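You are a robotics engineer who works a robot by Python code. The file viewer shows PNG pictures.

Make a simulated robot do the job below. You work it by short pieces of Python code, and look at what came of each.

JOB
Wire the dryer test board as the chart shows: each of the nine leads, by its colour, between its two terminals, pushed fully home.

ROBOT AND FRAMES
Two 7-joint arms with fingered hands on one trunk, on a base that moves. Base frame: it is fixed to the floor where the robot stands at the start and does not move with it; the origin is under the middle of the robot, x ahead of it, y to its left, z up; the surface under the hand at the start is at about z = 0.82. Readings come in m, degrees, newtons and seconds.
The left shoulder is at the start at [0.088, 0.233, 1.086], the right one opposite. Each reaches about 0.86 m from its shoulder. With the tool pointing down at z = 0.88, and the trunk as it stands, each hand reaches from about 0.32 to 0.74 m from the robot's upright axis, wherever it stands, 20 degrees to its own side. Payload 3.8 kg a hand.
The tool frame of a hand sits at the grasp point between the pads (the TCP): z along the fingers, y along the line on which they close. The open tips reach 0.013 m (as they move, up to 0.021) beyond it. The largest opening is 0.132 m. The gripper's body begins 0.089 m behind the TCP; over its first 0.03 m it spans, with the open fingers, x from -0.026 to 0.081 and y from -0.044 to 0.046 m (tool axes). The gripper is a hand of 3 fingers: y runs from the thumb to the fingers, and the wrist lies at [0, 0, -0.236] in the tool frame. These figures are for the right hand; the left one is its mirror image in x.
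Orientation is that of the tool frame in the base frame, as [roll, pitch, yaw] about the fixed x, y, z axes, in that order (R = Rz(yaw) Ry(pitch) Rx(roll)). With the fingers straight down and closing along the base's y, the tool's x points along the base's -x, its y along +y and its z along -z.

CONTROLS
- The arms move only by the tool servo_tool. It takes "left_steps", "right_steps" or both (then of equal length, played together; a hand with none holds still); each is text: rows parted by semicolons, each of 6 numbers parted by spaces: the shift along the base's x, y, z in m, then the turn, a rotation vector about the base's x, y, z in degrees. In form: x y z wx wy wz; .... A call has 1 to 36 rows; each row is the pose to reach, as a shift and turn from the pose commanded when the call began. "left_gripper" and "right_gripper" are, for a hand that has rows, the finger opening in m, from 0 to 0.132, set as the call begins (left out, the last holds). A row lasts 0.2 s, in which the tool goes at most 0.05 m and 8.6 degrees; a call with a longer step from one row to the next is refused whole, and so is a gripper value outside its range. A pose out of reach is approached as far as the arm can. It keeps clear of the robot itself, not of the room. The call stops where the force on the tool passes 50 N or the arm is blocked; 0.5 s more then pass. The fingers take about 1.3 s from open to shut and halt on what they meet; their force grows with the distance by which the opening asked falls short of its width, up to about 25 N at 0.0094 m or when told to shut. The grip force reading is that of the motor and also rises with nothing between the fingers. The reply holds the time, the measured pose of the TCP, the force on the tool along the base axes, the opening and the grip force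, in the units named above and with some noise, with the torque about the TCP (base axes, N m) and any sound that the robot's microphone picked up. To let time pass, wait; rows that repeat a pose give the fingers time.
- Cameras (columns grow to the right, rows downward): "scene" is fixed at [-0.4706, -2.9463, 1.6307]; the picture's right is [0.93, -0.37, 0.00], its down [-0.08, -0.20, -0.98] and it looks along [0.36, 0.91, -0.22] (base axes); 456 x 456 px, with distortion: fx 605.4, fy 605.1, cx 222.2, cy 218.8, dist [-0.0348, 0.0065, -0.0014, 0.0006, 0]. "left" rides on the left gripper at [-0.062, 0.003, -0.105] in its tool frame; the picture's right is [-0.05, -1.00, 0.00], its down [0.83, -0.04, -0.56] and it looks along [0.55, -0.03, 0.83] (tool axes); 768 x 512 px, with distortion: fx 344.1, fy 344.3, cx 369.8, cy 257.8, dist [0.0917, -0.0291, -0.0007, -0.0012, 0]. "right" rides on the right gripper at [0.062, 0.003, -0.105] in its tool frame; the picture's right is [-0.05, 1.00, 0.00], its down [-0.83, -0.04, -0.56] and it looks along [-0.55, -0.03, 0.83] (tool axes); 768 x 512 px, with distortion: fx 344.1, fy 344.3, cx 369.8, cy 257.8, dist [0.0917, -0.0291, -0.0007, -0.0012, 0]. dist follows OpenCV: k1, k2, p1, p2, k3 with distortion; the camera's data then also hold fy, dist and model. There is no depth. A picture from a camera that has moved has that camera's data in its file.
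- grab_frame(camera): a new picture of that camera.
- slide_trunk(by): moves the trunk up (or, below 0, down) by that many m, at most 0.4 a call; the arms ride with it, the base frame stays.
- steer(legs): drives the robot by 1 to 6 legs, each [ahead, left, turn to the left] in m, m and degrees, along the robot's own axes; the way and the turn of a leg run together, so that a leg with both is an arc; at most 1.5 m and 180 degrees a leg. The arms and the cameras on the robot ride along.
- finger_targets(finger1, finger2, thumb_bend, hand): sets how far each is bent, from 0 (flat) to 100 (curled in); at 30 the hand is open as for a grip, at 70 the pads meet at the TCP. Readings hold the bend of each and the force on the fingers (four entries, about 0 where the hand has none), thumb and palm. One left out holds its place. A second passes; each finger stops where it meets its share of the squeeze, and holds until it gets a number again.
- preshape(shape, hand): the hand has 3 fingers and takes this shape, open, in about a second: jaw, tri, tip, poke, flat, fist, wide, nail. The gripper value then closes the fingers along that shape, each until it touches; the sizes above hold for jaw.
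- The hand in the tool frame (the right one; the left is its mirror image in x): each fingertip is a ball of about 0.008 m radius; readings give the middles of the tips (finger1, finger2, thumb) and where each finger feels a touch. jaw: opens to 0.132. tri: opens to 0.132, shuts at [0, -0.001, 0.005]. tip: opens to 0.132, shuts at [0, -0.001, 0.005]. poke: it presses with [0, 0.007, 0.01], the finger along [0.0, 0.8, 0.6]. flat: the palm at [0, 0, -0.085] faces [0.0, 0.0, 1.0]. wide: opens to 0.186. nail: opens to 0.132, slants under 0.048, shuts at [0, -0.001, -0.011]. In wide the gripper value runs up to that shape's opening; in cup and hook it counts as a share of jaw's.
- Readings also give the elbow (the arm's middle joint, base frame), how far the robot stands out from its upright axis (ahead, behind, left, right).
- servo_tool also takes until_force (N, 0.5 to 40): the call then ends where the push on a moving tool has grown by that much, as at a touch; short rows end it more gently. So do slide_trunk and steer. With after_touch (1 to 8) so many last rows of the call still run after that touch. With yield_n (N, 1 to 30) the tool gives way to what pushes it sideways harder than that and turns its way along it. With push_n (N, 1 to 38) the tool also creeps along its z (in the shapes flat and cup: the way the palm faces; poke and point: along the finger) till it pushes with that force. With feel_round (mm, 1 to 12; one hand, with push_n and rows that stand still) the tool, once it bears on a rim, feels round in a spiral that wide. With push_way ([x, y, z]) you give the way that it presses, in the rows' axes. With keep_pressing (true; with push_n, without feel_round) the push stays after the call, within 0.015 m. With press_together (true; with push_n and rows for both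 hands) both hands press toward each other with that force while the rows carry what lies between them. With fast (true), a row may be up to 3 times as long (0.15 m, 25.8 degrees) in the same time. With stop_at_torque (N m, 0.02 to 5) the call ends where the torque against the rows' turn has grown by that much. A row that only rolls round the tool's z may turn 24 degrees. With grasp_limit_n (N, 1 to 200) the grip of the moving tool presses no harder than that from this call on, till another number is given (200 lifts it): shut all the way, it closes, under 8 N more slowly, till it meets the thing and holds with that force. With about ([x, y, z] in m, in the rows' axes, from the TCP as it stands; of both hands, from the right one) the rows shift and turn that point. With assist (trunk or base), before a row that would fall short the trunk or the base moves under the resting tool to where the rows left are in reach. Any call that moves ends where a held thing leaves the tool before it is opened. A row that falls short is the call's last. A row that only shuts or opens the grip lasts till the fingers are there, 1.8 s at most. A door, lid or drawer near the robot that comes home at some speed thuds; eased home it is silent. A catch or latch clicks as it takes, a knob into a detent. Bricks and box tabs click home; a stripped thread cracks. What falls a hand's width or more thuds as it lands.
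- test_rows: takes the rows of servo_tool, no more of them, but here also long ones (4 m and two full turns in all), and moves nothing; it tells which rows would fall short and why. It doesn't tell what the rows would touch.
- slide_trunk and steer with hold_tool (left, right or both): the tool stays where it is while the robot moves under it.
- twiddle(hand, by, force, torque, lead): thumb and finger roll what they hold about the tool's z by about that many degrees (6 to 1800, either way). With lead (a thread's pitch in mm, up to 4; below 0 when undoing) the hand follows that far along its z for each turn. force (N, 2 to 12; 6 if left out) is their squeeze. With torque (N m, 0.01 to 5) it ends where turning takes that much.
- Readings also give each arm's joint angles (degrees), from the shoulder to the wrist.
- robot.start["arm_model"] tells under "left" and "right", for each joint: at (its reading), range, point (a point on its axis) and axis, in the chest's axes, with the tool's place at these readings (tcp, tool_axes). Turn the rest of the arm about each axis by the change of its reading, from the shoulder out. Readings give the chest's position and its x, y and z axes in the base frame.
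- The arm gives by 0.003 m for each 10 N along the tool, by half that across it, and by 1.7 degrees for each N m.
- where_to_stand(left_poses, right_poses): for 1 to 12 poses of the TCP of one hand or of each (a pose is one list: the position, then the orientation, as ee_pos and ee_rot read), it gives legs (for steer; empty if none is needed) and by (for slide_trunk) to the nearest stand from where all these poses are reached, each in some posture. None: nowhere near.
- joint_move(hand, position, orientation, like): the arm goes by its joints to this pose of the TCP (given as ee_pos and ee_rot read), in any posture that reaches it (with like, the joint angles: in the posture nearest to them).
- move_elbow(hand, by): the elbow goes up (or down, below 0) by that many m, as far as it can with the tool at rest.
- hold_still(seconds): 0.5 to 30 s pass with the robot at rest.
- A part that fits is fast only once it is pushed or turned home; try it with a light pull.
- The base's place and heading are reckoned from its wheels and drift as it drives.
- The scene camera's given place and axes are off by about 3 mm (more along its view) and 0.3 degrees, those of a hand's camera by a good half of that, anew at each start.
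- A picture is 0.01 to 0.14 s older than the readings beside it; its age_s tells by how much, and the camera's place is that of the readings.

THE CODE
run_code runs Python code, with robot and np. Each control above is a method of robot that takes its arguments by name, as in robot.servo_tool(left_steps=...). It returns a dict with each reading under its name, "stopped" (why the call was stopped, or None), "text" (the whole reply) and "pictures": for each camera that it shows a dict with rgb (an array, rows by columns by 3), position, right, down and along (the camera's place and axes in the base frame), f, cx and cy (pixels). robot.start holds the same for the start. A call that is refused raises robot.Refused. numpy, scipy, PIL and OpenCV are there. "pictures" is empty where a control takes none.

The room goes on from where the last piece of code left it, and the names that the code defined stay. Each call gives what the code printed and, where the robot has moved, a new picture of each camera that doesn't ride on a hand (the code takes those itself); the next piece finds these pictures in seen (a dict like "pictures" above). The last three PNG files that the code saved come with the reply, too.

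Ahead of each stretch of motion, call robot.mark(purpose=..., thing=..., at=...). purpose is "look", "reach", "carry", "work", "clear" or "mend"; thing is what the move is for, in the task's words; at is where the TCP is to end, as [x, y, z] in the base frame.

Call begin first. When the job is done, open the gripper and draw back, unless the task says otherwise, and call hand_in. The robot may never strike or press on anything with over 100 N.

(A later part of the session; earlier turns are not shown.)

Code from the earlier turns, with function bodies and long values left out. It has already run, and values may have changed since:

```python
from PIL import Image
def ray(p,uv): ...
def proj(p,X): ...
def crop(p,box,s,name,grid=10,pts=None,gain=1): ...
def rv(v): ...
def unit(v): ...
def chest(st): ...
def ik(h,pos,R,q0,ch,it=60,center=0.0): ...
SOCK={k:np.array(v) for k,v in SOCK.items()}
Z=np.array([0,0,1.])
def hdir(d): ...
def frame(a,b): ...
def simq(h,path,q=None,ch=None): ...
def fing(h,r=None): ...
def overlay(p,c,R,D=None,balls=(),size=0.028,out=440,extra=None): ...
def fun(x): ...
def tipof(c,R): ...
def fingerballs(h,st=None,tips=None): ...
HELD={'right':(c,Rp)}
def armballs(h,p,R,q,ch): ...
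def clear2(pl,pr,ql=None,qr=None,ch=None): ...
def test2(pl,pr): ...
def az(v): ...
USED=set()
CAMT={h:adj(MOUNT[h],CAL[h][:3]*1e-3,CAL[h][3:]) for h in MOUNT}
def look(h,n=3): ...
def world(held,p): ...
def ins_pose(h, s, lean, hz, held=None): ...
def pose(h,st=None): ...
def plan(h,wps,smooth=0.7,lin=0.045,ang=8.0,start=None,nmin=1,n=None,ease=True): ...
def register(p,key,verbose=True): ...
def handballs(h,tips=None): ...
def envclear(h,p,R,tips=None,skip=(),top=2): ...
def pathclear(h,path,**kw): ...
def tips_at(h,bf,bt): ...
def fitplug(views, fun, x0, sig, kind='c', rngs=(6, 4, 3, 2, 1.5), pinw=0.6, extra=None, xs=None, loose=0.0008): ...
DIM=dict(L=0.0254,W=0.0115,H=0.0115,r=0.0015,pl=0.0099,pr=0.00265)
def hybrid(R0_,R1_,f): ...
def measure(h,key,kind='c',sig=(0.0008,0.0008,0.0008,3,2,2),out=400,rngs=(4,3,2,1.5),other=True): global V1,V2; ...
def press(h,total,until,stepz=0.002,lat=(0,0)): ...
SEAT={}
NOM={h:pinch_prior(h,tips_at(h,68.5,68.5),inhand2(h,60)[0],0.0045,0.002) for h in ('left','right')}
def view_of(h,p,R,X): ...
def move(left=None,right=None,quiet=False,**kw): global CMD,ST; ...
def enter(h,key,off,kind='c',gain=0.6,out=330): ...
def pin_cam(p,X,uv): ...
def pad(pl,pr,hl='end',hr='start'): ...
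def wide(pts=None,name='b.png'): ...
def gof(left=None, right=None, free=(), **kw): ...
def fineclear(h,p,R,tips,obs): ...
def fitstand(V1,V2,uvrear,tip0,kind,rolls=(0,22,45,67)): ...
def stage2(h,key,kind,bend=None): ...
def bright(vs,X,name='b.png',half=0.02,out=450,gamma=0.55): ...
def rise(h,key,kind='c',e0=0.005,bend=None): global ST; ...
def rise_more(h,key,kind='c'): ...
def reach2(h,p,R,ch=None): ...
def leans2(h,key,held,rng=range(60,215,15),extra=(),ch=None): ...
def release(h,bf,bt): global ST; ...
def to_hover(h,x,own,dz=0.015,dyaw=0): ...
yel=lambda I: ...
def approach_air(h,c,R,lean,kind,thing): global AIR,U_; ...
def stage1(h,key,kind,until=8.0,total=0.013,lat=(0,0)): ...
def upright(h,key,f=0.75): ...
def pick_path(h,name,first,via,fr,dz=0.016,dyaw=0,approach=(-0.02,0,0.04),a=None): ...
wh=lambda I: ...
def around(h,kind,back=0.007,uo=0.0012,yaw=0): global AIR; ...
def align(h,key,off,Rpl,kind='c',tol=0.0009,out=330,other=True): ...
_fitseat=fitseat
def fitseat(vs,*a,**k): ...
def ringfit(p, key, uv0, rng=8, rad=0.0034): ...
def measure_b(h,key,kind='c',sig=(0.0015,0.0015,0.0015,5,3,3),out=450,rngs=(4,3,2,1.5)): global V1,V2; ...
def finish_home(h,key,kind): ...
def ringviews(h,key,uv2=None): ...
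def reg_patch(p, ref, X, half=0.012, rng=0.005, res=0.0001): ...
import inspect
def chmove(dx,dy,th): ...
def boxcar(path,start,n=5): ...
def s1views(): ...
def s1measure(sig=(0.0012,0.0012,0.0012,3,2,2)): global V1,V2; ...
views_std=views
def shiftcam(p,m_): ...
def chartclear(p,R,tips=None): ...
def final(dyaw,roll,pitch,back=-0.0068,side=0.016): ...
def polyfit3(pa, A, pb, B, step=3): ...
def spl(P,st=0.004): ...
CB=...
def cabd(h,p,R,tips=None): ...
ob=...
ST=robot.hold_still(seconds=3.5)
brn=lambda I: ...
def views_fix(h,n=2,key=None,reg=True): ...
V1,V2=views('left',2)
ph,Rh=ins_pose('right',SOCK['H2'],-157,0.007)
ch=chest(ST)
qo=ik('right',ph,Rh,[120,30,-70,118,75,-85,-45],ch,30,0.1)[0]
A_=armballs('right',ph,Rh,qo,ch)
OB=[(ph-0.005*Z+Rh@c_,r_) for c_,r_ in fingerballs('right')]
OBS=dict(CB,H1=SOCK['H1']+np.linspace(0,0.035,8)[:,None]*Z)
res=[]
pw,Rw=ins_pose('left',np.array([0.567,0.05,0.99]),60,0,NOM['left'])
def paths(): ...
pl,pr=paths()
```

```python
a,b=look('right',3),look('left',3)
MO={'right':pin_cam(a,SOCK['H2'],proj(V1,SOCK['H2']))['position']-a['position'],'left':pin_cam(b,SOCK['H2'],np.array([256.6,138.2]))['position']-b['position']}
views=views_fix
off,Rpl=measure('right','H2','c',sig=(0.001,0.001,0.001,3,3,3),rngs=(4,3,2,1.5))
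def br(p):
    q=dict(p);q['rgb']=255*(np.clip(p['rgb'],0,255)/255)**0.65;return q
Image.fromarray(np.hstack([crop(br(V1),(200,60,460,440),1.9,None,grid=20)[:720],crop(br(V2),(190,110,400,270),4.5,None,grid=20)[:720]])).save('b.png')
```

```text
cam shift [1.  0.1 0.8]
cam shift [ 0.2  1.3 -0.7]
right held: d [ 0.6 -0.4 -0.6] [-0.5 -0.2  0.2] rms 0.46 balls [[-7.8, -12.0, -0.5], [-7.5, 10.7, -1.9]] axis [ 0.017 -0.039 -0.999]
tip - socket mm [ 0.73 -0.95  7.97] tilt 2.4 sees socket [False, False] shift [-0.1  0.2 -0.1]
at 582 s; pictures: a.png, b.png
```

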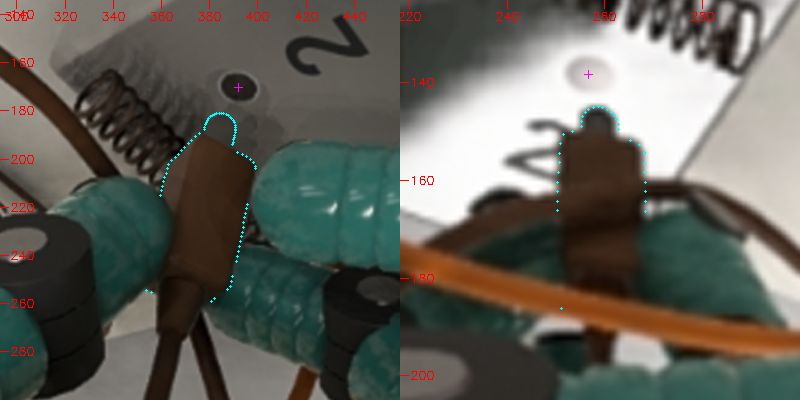

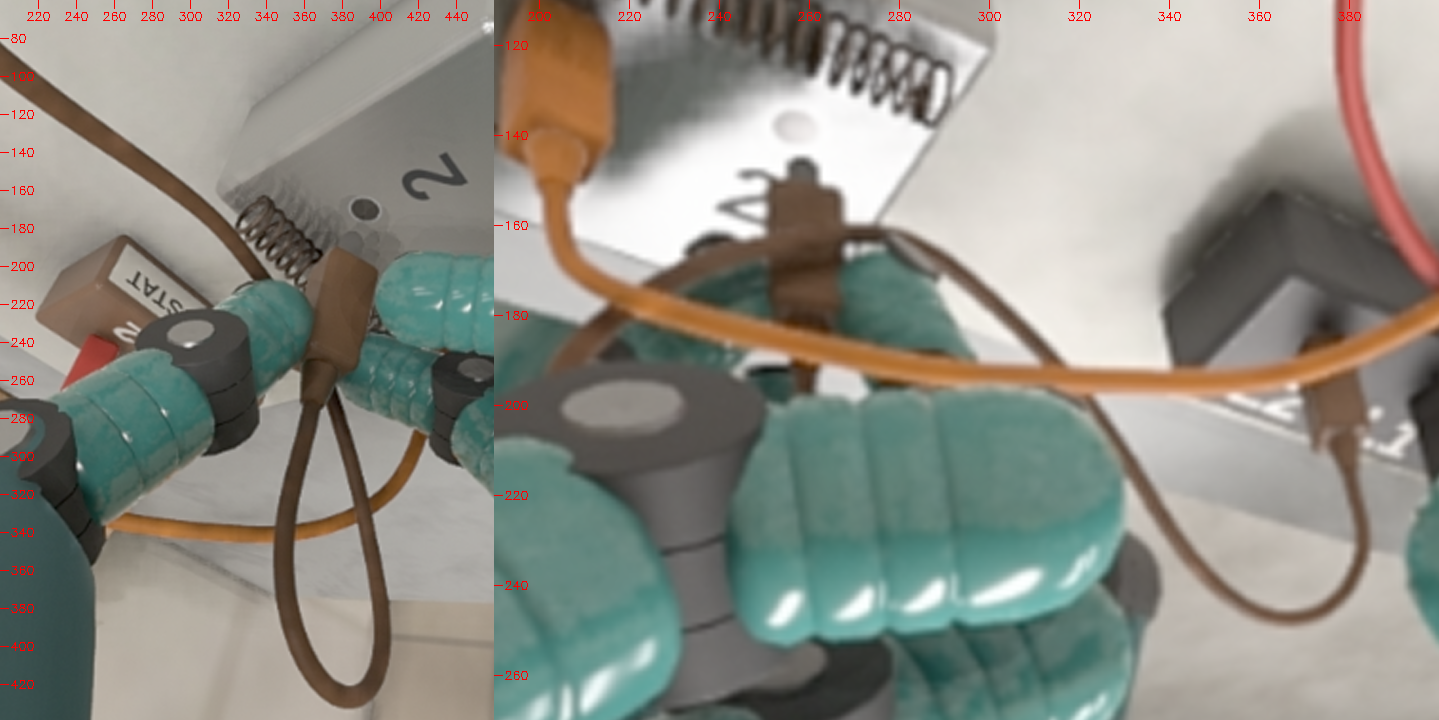

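```python
A=[(200,87),(240,119),(280,148),(310,173),(340,205),(360,235),(378,272),(392,315),(400,360),(401,395),(394,421)]
B=[(345,232),(330,212),(315,192),(300,174),(285,164),(275,161.5),(262,162.5),(245,165.5),(230,172),(215,179.5),(204,190)]
Pb=polyfit3(V1,A,V2,B,step=1.0);Pb=Pb[::8]
tp,TR=V1['tool'];C,r_,nm=handballs('right',np.array(ST['right_fingertips']));Wb=tp+C@TR.T
for p in Pb:
    d=np.linalg.norm(Wb-p,axis=1)-r_;print(((p-SOCK['H2'])*1e3).round(0),'to hand %.0f'%(d.min()*1e3),nm[d.argmin()])
print([((w-SOCK['H2'])*1e3).round(0) for w,k in zip(Wb,nm) if 'nail' in k],[((tp+TR@t-SOCK['H2'])*1e3).round(0) for t in V1['tips']])
```

```text
[ -7. -69.  46.] to hand 39 th
[ -7. -67.  45.] to hand 38 th
[ -6. -66.  45.] to hand 37 th
[ -5. -64.  44.] to hand 36 th
[ -5. -62.  43.] to hand 35 th
[ -4. -61.  42.] to hand 33 th
[ -3. -59.  41.] to hand 32 th
[ -3. -57.  41.] to hand 31 th
[ -2. -55.  39.] to hand 30 th
[ -1. -53.  38.] to hand 28 th
[ -0. -51.  37.] to hand 27 th
[  1. -48.  36.] to hand 25 th
[  1. -46.  35.] to hand 24 th
[  2. -43.  33.] to hand 23 th
[  3. -41.  32.] to hand 21 th
[  4. -38.  31.] to hand 19 th
[  5. -35.  30.] to hand 17 th
[  7. -31.  28.] to hand 16 th
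[  8. -28.  27.] to hand 14 th
[  8. -25.  27.] to hand 11 th
[  9. -22.  27.] to hand 9 th
[  9. -18.  26.] to hand 7 thnail
[ 10. -15.  26.] to hand 4 thnail
[ 10. -12.  27.] to hand 2 thnail
[10. -9. 27.] to hand -0 thnail
[10. -6. 28.] to hand -0 thnail
[ 9. -3. 30.] to hand 1 thnail
[ 9. -0. 31.] to hand 4 thnail
[ 9.  3. 33.] to hand 5 th
[ 8.  5. 34.] to hand 6 f2
[ 8.  8. 36.] to hand 4 f2
[ 8. 11. 38.] to hand 3 f2
[ 8. 14. 40.] to hand 3 f2
[ 7. 16. 42.] to hand 4 f2
[ 7. 18. 44.] to hand 6 f2
[ 7. 20. 46.] to hand 8 f2
[ 7. 23. 49.] to hand 10 f2
[ 7. 25. 51.] to hand 13 f2
[ 6. 27. 53.] to hand 15 f2
[ 6. 29. 56.] to hand 17 f2
[ 7. 31. 58.] to hand 20 f2
[ 6. 33. 61.] to hand 22 f2
[ 6. 35. 63.] to hand 24 f2
[ 6. 36. 66.] to hand 26 f2
[array([-19.,  -8.,  35.]), array([-1., 14., 30.]), array([10., -8., 32.])] [array([-26.,  -6.,  39.]), array([-4., 12., 38.]), array([ 6., -9., 38.])]
at 582 s; pictures: none, as the robot has not moved
```

```python
robot.mark(purpose='work',thing='brown lead',at=[float(v) for v in ph-0.0165*Z])
def views_h2(h,n=2,key=None,reg=True):
    # own camera follows the hole while it is in sight
    if key and key not in USED:
        a=look('right',2);q=register(a,key,False)
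        if key in q.get('obs',{}):MO['right']=q['position']-a['position']
        else:print('hole not seen')
    return views_fix(h,n)
views=views_h2
off,Rpl=align('right','H2',off,Rpl,'c',tol=0.0011,out=420)
```

```text
right held: d [ 0.6 -0.4 -0.7] [ 0.2 -0.7  0.4] rms 0.42 balls [[-8.4, -11.6, 0.4], [-8.0, 11.2, -1.2]] axis [-0.003 -0.019 -1.   ]
tip - socket mm [-0.12  1.27  1.84] tilt 1.1 sees socket [False, False] shift [ 0.1  0.4 -0.3]
right held: d [ 0.4 -0.2 -0.5] [ 0.5 -0.9  0.1] rms 0.41 balls [[-8.8, -11.3, 1.1], [-8.4, 11.4, -0.6]] axis [-0.015 -0.024 -1.   ]
tip - socket mm [-0.66  0.55  2.08] tilt 1.6 sees socket [False, False] shift [ 0.2  0.1 -0.3]
at 584 s; pictures: scene, a.png
```

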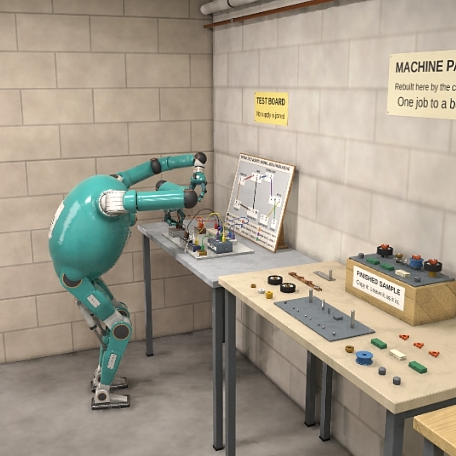

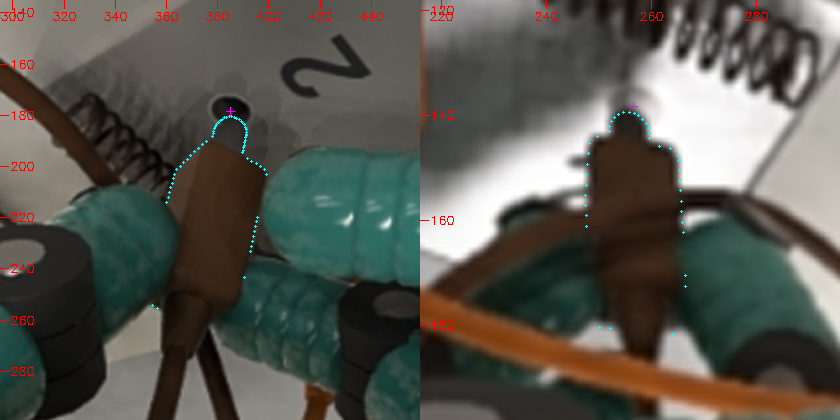

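```python
views=views_fix
F=enter('right','H2',off,'c',out=420);print(F,ST['right_touch'] if 'right_touch' in ST else None)
```

```text
t 585.0 right [0.4664 0.0359 0.8941] err [0.4 0.8 0.8] 0.4 deg F [0.0, 0.8, 1.8] ff 7.2 7.6 q [112  34 -72 121  65 -85 -43]
[0.  0.8 1.8] [None, [-0.0079, -0.0004, 0.0055], [-0.0026, -0.0111, 0.0055]]
at 585 s; pictures: scene, b.png
```

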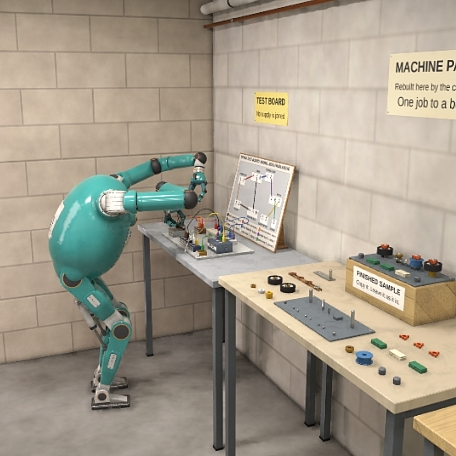

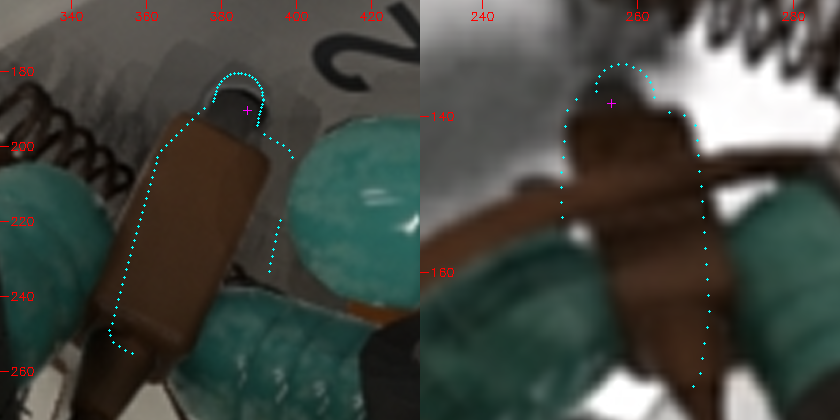

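```python
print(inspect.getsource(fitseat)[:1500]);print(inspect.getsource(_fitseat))
fing('right')
V1,V2=views('right',4)
Image.fromarray(np.hstack([crop(br(V1),(310,150,430,300),5,None,grid=20,pts=proj(V1,SOCK['H2'])[None]),crop(br(V2),(220,115,295,190),10,None,grid=10,pts=proj(V2,SOCK['H2'])[None])])).save('b.png')
c0_,R0_=world(HELD['right'],V1);res=[]
for roll in (0,-20,-40,20,40):
    for tl in (0,):
        ax=unit(np.array([-0.12,0.15,-1]));Rr=frame(ax,hdir(az(R0_[:,2])+roll));cc=SOCK['H2']-ax*(0.0127+0.0075)
        F_=lambda x:(cc+x[:3],Rr@rv(x[3:]),DIM)
        x_,rms,sd=fitplug([(p,p['balls']) for p in (V1,V2)],F_,np.zeros(6),(0.0015,0.0015,0.002,15,6,6),'c',(6,4,3,2,1.5),loose=0.0005);c,R=F_(x_)[:2];res.append((rms,c,R));print(roll,round(rms,2),((tipof(c,R)-SOCK['H2'])*1e3).round(1),R[:,0].round(3),round(az(R[:,2])),round(az(R0_[:,2])))
rms,c,R=min(res,key=lambda t:t[0])
Image.fromarray(np.hstack([overlay(p,c,R,None,p['balls'],out=450,size=0.028) for p in (V1,V2)])).save('a.png')
tp,TR=V1['tool'];print([(R.T@(tp+TR@t-c)*1e3).round(1) for t in V1['tips']])
```

```text
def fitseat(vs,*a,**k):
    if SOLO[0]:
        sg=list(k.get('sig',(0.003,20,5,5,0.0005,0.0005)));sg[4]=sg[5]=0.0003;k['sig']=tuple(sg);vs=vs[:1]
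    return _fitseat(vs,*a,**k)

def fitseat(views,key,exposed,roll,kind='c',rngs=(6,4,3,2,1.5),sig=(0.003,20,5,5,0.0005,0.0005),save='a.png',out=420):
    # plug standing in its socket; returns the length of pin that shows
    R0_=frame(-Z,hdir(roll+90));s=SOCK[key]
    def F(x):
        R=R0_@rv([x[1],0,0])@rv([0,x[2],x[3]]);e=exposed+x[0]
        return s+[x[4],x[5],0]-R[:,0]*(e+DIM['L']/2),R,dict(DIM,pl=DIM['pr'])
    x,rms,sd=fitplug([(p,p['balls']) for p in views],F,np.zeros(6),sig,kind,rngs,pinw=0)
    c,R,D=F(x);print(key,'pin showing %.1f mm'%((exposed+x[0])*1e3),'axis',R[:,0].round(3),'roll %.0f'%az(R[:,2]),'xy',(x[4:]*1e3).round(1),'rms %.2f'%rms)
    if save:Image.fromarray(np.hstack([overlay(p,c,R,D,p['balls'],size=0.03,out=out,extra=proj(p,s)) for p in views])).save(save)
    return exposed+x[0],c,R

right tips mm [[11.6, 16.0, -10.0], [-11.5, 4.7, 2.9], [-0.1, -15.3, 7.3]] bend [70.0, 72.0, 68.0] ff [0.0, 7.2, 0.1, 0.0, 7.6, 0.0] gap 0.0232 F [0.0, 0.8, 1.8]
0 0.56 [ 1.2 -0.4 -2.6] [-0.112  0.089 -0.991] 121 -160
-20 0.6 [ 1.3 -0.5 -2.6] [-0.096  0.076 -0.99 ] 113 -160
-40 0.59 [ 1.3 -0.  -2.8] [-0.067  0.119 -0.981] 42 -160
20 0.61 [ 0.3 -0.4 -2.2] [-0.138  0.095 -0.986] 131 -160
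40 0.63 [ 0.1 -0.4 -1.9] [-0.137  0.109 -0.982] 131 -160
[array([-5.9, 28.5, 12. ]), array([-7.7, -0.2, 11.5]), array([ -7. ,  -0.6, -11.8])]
at 585 s; pictures: b.png, a.png
```

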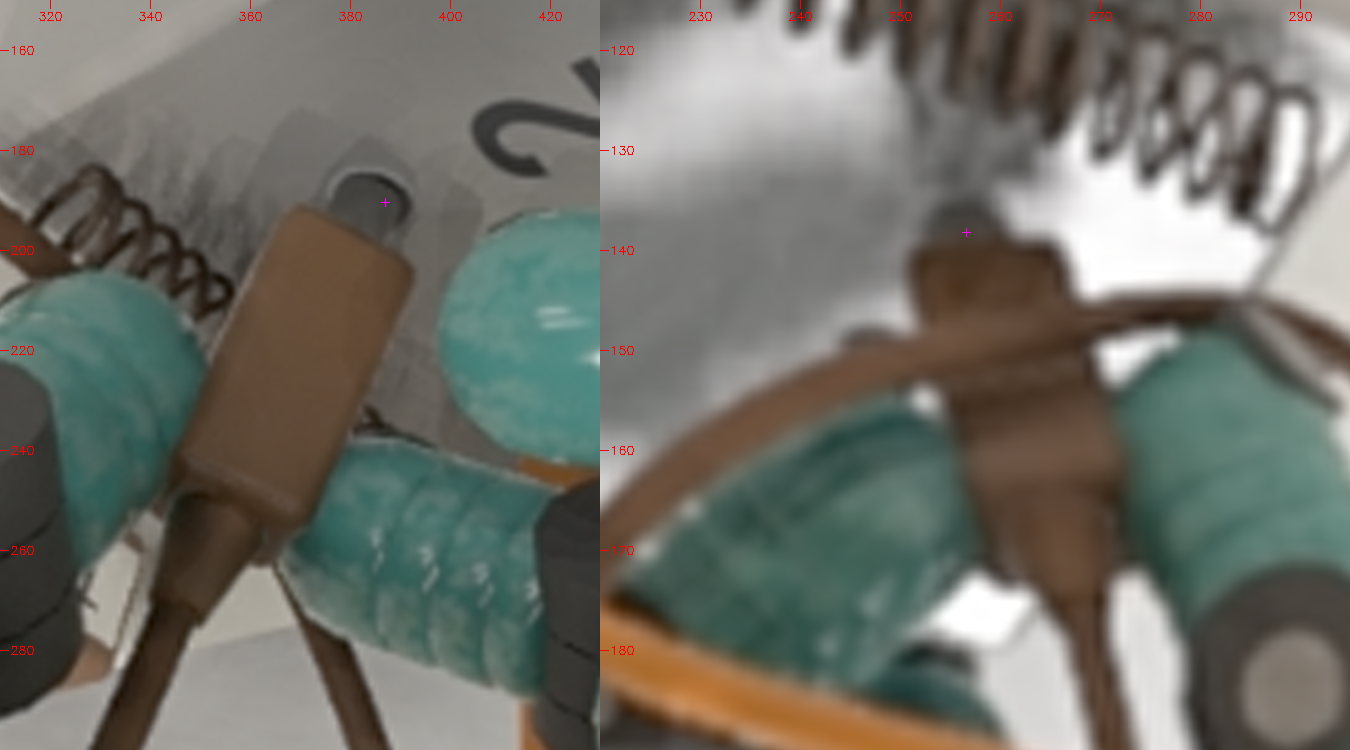

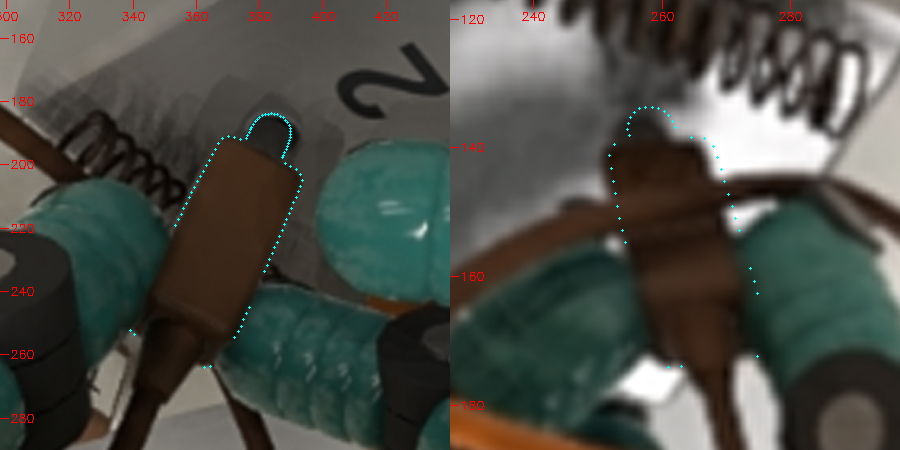

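```python
a=look('right',2);MO['right']=pin_cam(a,SOCK['H2'],np.array([384.3,189.7]))['position']-a['position']
def maskpoly(p,poly,rp):
    poly=np.array(poly,float);s=np.r_[0,np.cumsum(np.linalg.norm(np.diff(poly,axis=0),axis=1))];t=np.arange(0,s[-1],rp*0.6)
    p['balls']=list(p['balls'])+[(p['position']+0.03*ray(p,np.array([np.interp(k,s,poly[:,0]),np.interp(k,s,poly[:,1])])),0.03*rp/344) for k in t]
V1,V2=views('right',4)
V2=dict(V2);V1=dict(V1)
maskpoly(V2,[(235,156),(250,151),(265,147.5),(280,145)],3.5)
res=[]
for roll in (115,125,135):
    ax=unit(np.array([-0.09,0.11,-1]));Rr=frame(ax,hdir(roll));cc=SOCK['H2']-ax*(0.0127+0.0075)
    F_=lambda x:(cc+x[:3],Rr@rv(x[3:]),DIM)
    x_,rms,sd=fitplug([(p,p['balls']) for p in (V1,V2)],F_,np.zeros(6),(0.0008,0.0008,0.002,10,5,5),'c',(4,3,2,1.5),loose=0.0005);c,R=F_(x_)[:2];res.append((rms,c,R));print(roll,round(rms,2),((tipof(c,R)-SOCK['H2'])*1e3).round(1),R[:,0].round(3),round(az(R[:,2])))
rms,c,R=min(res,key=lambda t:t[0])
Image.fromarray(np.hstack([overlay(br(p),c,R,None,p['balls'],out=500,size=0.028) for p in (V1,V2)])).save('a.png')
tp,TR=V1['tool'];print([(R.T@(tp+TR@t-c)*1e3).round(1) for t in V1['tips']])
k=np.cross(R[:,0],-Z);dR=rv(unit(k)*np.degrees(np.arcsin(np.linalg.norm(k))));piv=SOCK['H2']
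for f in (0,0.5,0.8,1):
    dRf=hybrid(np.eye(3),dR,f);p2=piv+dRf@(tp-piv)-0.003*Z;T2=dRf@TR
    print(f,((p2-tp)*1e3).round(1),fineclear('right',p2,T2,V1['tips'],ob),fineclear('right',p2,T2,tips_at('right',66.5,63),ob),[x for x in envclear('right',p2,T2,V1['tips'],top=4) if x[1] in('coil','heater')])
```

```text
cam shift [0.  1.1 0.8]
115 0.61 [ 0.3 -0.  -2.4] [-0.115  0.082 -0.988] 28
125 0.59 [ 0.2 -0.2 -2.3] [-0.128  0.07  -0.988] 29
135 0.63 [-0.1  0.  -2.3] [-0.124  0.073 -0.989] 44
[array([ -4.9,   9.8, -29.2]), array([-7.4, 10.6, -0.8]), array([ -6.5, -12.5,   0.6])]
0 [ 0.  0. -3.] {'H1': (11.6, 'f2')} {'H1': (7.6, 'f2')} [(-1.3, 'coil', 'thnail'), (10.7, 'heater', 'thnail')]
0.5 [-1.8  1.  -3.2] {'H1': (11.0, 'f2')} {'H1': (7.3, 'f2')} [(-0.1, 'coil', 'thnail'), (11.9, 'heater', 'thnail')]
0.8 [-2.9  1.6 -3.5] {'H1': (10.7, 'f2')} {'H1': (7.2, 'f2')} [(0.6, 'coil', 'thnail'), (11.1, 'heater', 'f1')]
1 [-3.6  1.9 -3.6] {'H1': (10.5, 'f2')} {'H1': (7.1, 'f2')} [(1.0, 'coil', 'thnail'), (9.8, 'heater', 'f1')]
at 585 s; pictures: a.png
```

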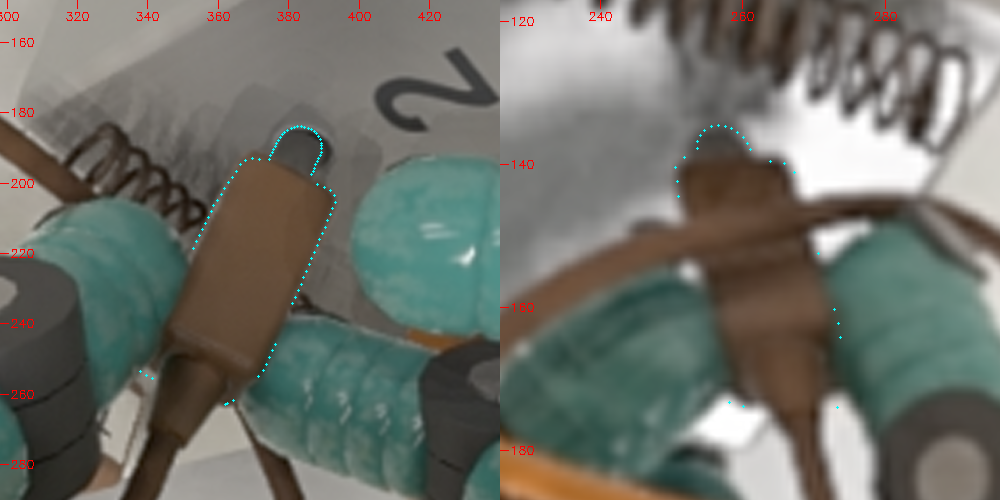

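```python
HELD['right']=(TR.T@(c-tp),TR.T@R)
p0,Rq=pose('right');dRf=hybrid(np.eye(3),dR,0.92);dp=piv+dRf@(tp-piv)-tp-0.0003*Z
move(right=plan('right',[(p0+dp,dRf@Rq)],nmin=4,lin=0.012))
def h2look(e0=0.0075):
    global V1,V2
    V1,V2=views('right',3);cw,Rw_=world(HELD['right'],V1)
    print('kin tip',((tipof(cw,Rw_)-SOCK['H2'])*1e3).round(1),Rw_[:,0].round(3))
    Image.fromarray(np.hstack([crop(br(V1),(310,150,430,300),5,None,grid=20,pts=proj(V1,SOCK['H2']+np.array([0,0.01,0.02,0.03])[:,None]*Z)),crop(br(V2),(220,115,295,190),10,None,grid=10,pts=proj(V2,SOCK['H2']+np.array([0,0.01,0.02,0.03])[:,None]*Z))])).save('b.png')
h2look();fing('right')
```

```text
t 586.3 right [0.463  0.038  0.8943] err [0.2 1.1 1.9] 0.3 deg F [0.7, 0.2, 2.8] ff 14.8 15.6 q [115  30 -76 123  59 -90 -39]
kin tip [ 1.1  1.6 -3. ] [-0.015  0.005 -0.999]
right tips mm [[11.6, 16.0, -10.0], [-12.0, 9.2, 4.0], [0.1, -10.9, 3.8]] bend [70.0, 70.0, 68.0] ff [0.0, 14.8, 0.1, 0.0, 15.6, 0.1] gap 0.0176 F [0.7, 0.2, 2.8]
at 586 s; pictures: scene, b.png
```

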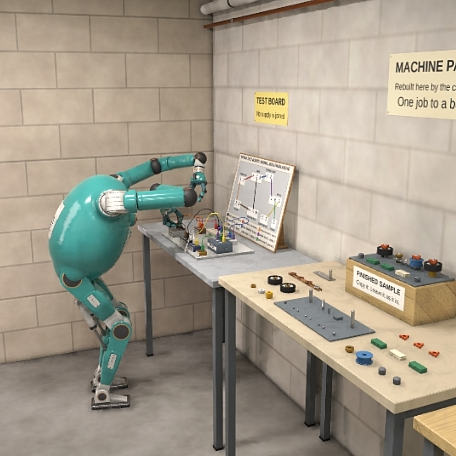

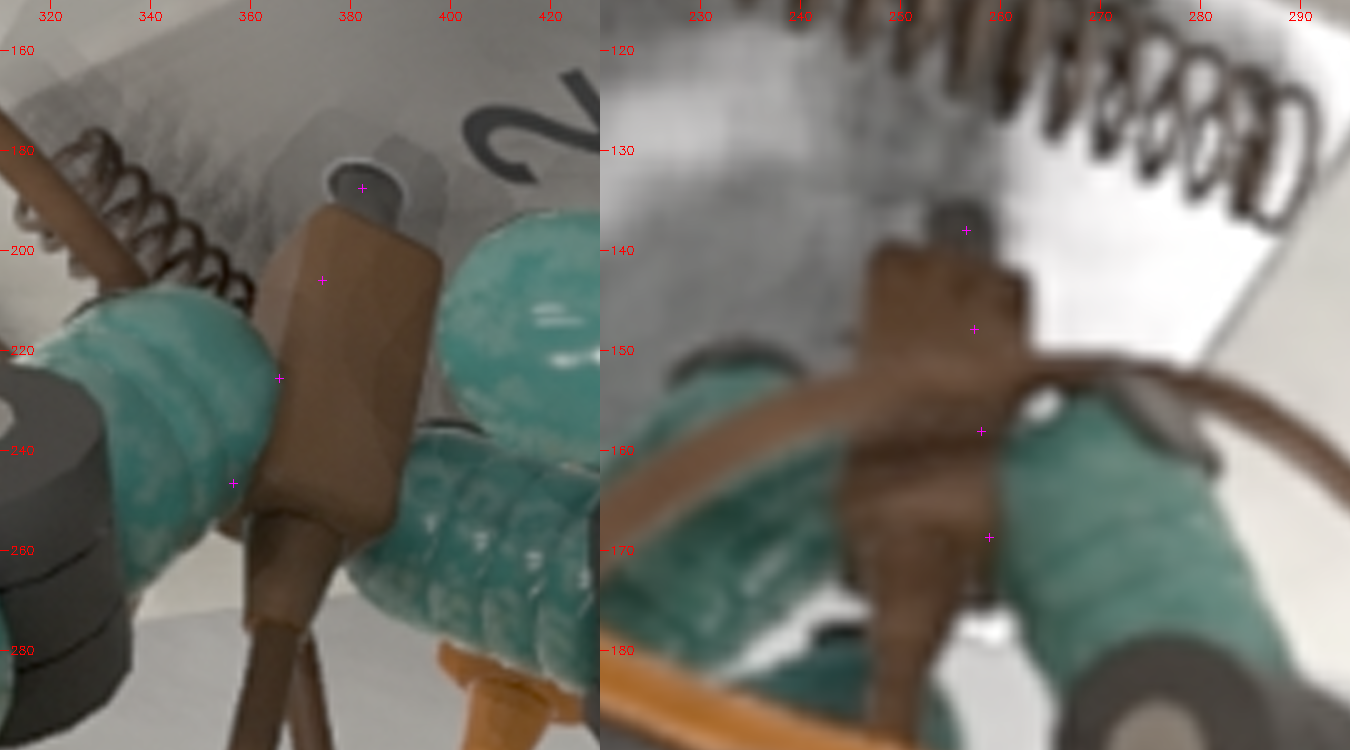

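```python
def h2fit(ax0,rolls=(100,112,125),e0=0.007,mask=None):
    global V1,V2
    V1=dict(V1);V2=dict(V2)
    if mask:maskpoly(V2,mask,3.3)
    res=[]
    for roll in rolls:
        ax=unit(np.array(ax0,float));Rr=frame(ax,hdir(roll));cc=SOCK['H2']-ax*(0.0127+e0)
        F_=lambda x:(cc+x[:3],Rr@rv(x[3:]),DIM)
        x_,rms,sd=fitplug([(p,p['balls']) for p in (V1,V2)],F_,np.zeros(6),(0.0008,0.0008,0.002,10,5,5),'c',(4,3,2,1.5),loose=0.0005);c,R=F_(x_)[:2];res.append((rms,c,R));print(roll,round(rms,2),((tipof(c,R)-SOCK['H2'])*1e3).round(1),R[:,0].round(3),round(az(R[:,2])))
    rms,c,R=min(res,key=lambda t:t[0])
    Image.fromarray(np.hstack([overlay(br(p),c,R,None,p['balls'],out=500,size=0.028) for p in (V1,V2)])).save('a.png')
    tp,TR=V1['tool'];print([(R.T@(tp+TR@t-c)*1e3).round(1) for t in V1['tips']]);return c,R
c,R=h2fit([0.07,-0.13,-1],mask=[(225,163),(240,156),(255,152.5),(270,152)])
print(ST['right_touch'],ST['right_ft_torque'])
```

```text
100 0.61 [ 0.1  0.3 -2.6] [ 0.102 -0.114 -0.987] 21
112 0.58 [-0.   0.3 -2.6] [ 0.096 -0.118 -0.988] 20
125 0.61 [-0.2  0.1 -2.6] [ 0.087 -0.124 -0.989] 21
[array([ -7. ,   3.6, -27.3]), array([-6.9, 12.5, -0.8]), array([ -5.8, -10.8,   1.3])]
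[None, [-0.0089, 0.0051, 0.0039], [-0.0034, -0.0061, 0.0037]] [-0.02, -0.04, 0.05]
at 586 s; pictures: a.png
```

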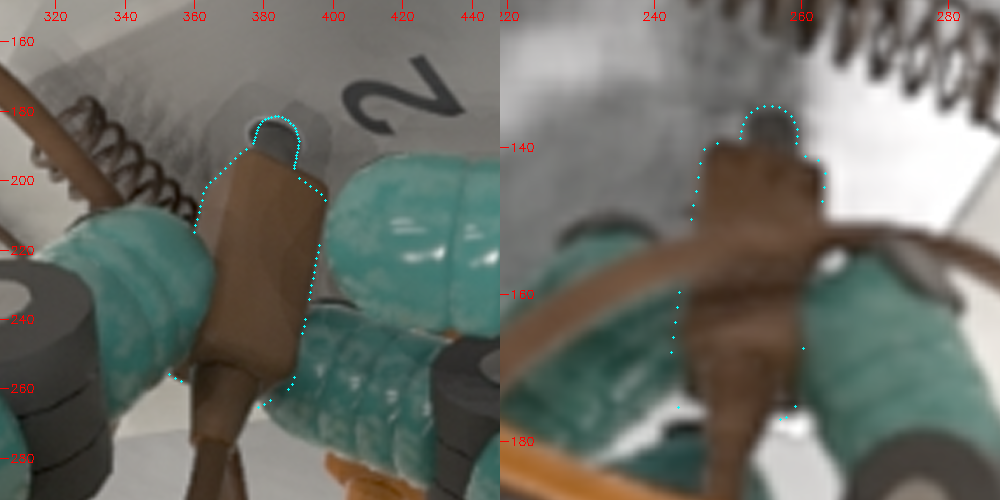

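```python
def right_up(c,R,f,dz=0.0):
    tp,TR=V1['tool'];HELD['right']=(TR.T@(c-tp),TR.T@R)
    k=np.cross(R[:,0],-Z);dRf=rv(unit(k)*np.degrees(np.arcsin(np.linalg.norm(k)))*f);piv=SOCK['H2']-0.001*Z
    p0,Rq=pose('right');dp=piv+dRf@(tp-piv)-tp+dz*Z;print((dp*1e3).round(1),[x for x in envclear('right',tp+dp,dRf@TR,V1['tips'],top=4) if x[1]=='coil'])
    move(right=plan('right',[(p0+dp,dRf@Rq)],nmin=4,lin=0.012))
right_up(c,R,0.75,0.0002)
h2look();fing('right')
```

```text
[ 2.  -2.5  0.5] [(3.5, 'coil', 'thnail')]
t 587.5 right [0.4659 0.0365 0.8937] err [1.1 2.1 0.8] 0.3 deg F [-0.2, -0.3, 3.3] ff 14.4 15.1 q [112  34 -73 124  61 -85 -40]
kin tip [-1.5  1.2 -1.4] [ 0.028 -0.032 -0.999]
right tips mm [[11.6, 16.0, -10.0], [-11.7, 10.0, 4.8], [0.8, -10.2, 3.2]] bend [70.0, 69.0, 69.0] ff [0.0, 14.4, 0.0, 0.0, 15.1, 0.0] gap 0.0167 F [-0.2, -0.3, 3.3]
at 587 s; pictures: scene, b.png
```

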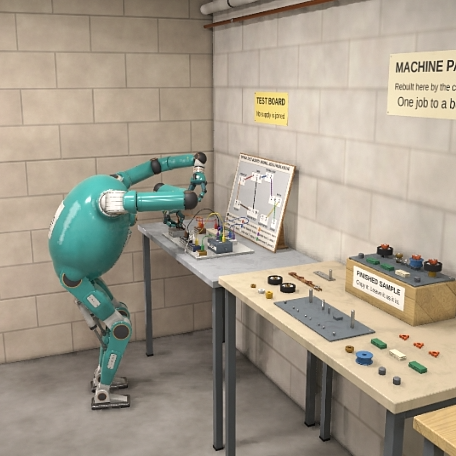

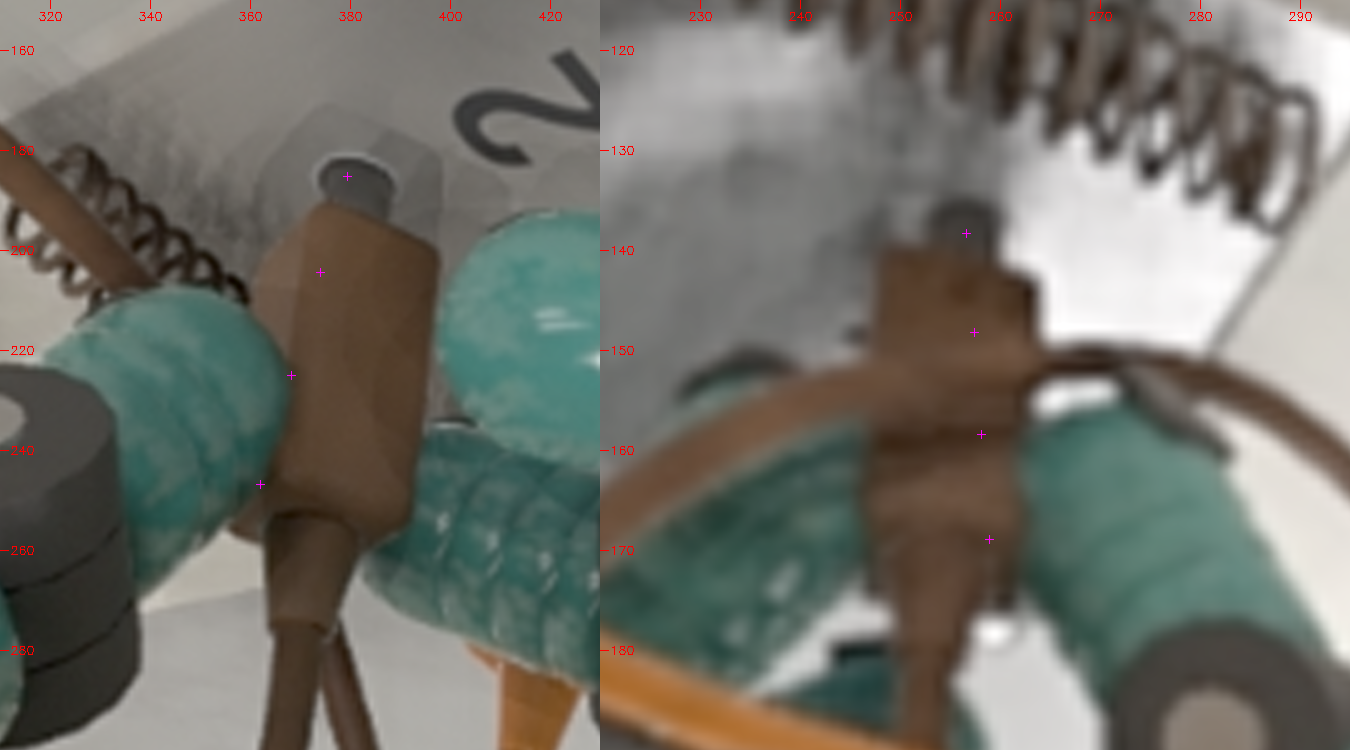

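```python
a=look('right',2);MO['right']=pin_cam(a,SOCK['H2'],np.array([381.0,186.4]))['position']-a['position']
r=press('right',0.008,6.0,lat=(0.0012,-0.0019));print(r['stopped'],r.get('right_touch'))
h2look();fing('right')
```

```text
cam shift [0.4 0.4 0.7]
t 588.8 pressed 0.9 mm F [0.8, 0.5, 0.7] ff [0.0, 15.5, 0.1, 0.1, 14.3, 0.0] []
stopped in row 4 (right hand): the force on the tool changed by as much as was asked; the commanded pose now lies on the row's line, as far along as the tool got [None, [-0.0087, 0.0058, 0.0042], [-0.0026, -0.0045, 0.0046]]
kin tip [ 0.1 -1.3 -4.9] [ 0.03  -0.025 -0.999]
right tips mm [[11.6, 16.0, -10.0], [-11.7, 10.0, 4.8], [0.8, -10.2, 3.2]] bend [70.0, 69.0, 69.0] ff [0.0, 15.5, 0.1, 0.1, 14.3, 0.0] gap 0.0163 F [0.8, 0.5, 0.7]
at 589 s; pictures: scene, b.png
```

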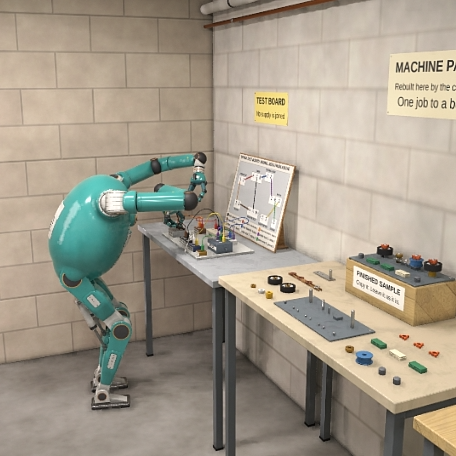

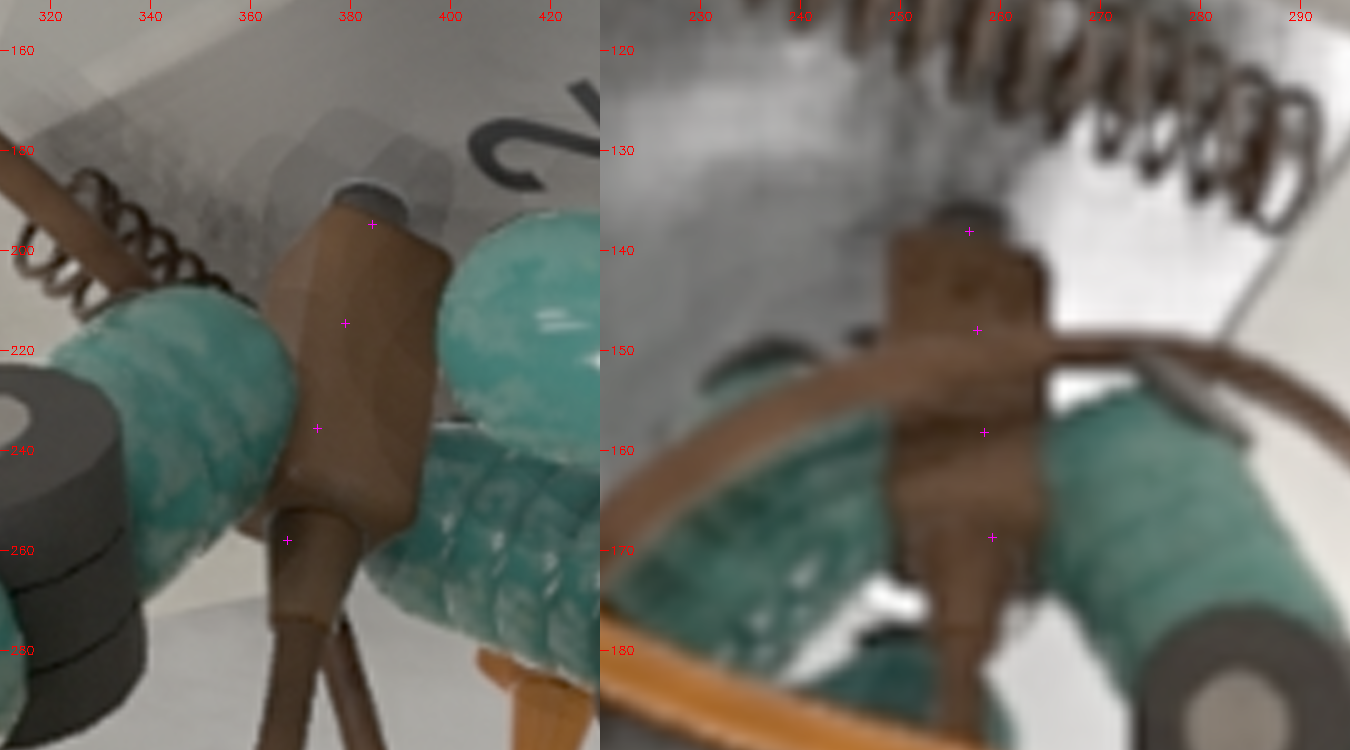

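```python
a=look('right',2);uv,s_=ringfit(a,'H2',np.array([383.8,192.5]),rng=3);print(uv,s_)
MO['right']=pin_cam(a,SOCK['H2'],np.array([383.8,192.3]))['position']-a['position']
own,oth=views('right',3);oth=dict(oth);maskpoly(oth,[(225,161),(240,153.5),(255,150.5),(270,150)],3.3)
e,c,R=fitseat([own,oth],'H2',0.005,-160,'c',(4,3,2,1.5),out=480,sig=(0.002,8,3,3,0.0005,0.0005));SEAT['right']=(e,c,R,own)
```

```text
[384.05 190.75] 56.137245
cam shift [0.4 1.1 1.4]
H2 pin showing 4.7 mm axis [ 0.067 -0.036 -0.997] roll -158 xy [-0.3 -0.1] rms 0.38
at 589 s; pictures: a.png
```

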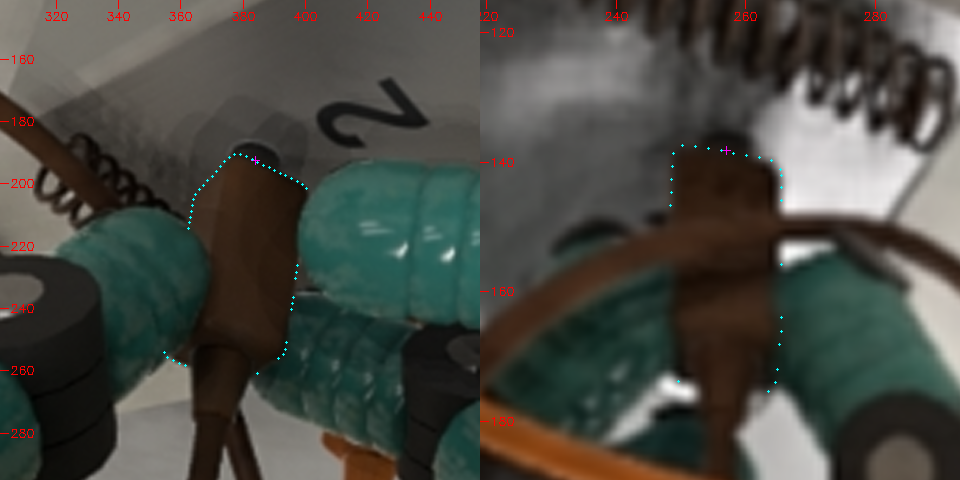

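```python
upright('right','H2',0.3)
out=stage2('right','H2','c',bend=(65.5,64.5))
h2look()
```

```text
after opening ff [0.1, 0.0, 0.0, 0.1, 0.0, 0.0] [70.0, 64.0, 62.0]
rise by [-1.   0.2 19.2] skew 3.9 -> 3.9
H2 pin showing 5.9 mm axis [ 0.048  0.017 -0.999] roll -157 xy [-0.6  0.5] rms 0.48
tips over the shoulder by [ 0.7 -0.  12.8]
kin tip [-0.9 -0.8 15. ] [ 0.046 -0.027 -0.999]
at 591 s; pictures: scene, a.png, b.png
```

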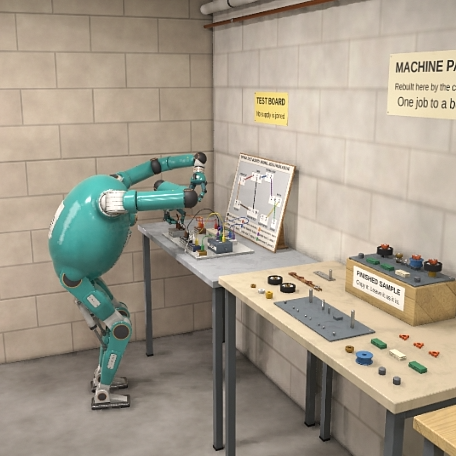

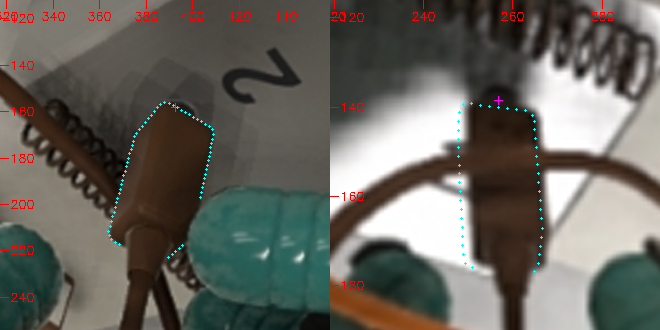

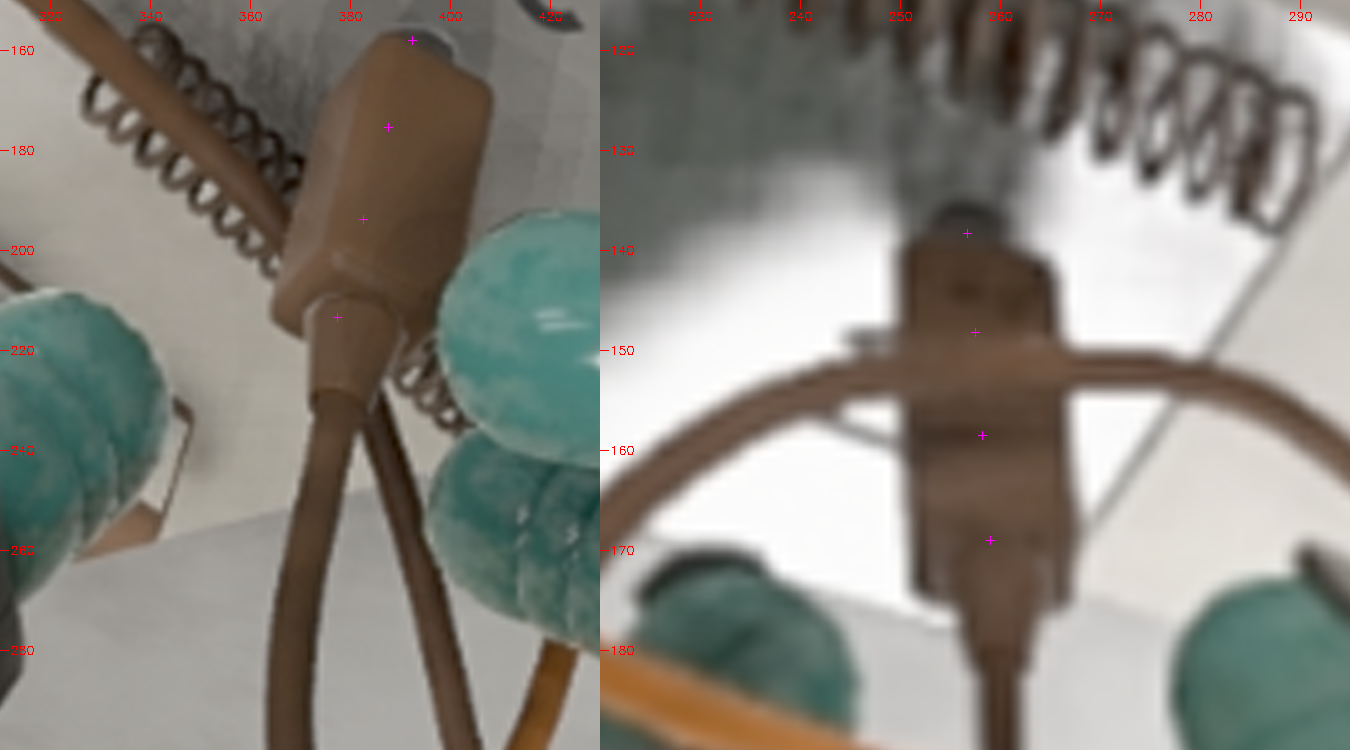

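```python
r=finish_home('right','H2','c')
h2look()
```

```text
t 593.8 pressed 9.5 mm F [-1.2, 1.3, 4.3] ff [0.0, 6.0, 0.0, 0.0, 1.7, 0.0] ['heard: snap']
right tips mm [[11.6, 16.0, -10.0], [-11.8, 6.3, 4.7], [0.0, -8.8, 4.5]] bend [70.0, 71.0, 70.0] ff [0.0, 6.0, 0.0, 0.0, 1.7, 0.0] gap 0.0156 F [-1.2, 1.3, 4.3]
stopped in row 10 (right hand): the force on the tool changed by as much as was asked; the commanded pose now lies on the row's line, as far along as the tool got
H2 pin showing 0.1 mm axis [ 0.006 -0.011 -1.   ] roll -160 xy [-1.9  0.5] rms 0.39
kin tip [1.1 0.1 4.9] [ 0.052 -0.019 -0.998]
at 594 s; pictures: scene, a.png, b.png
```

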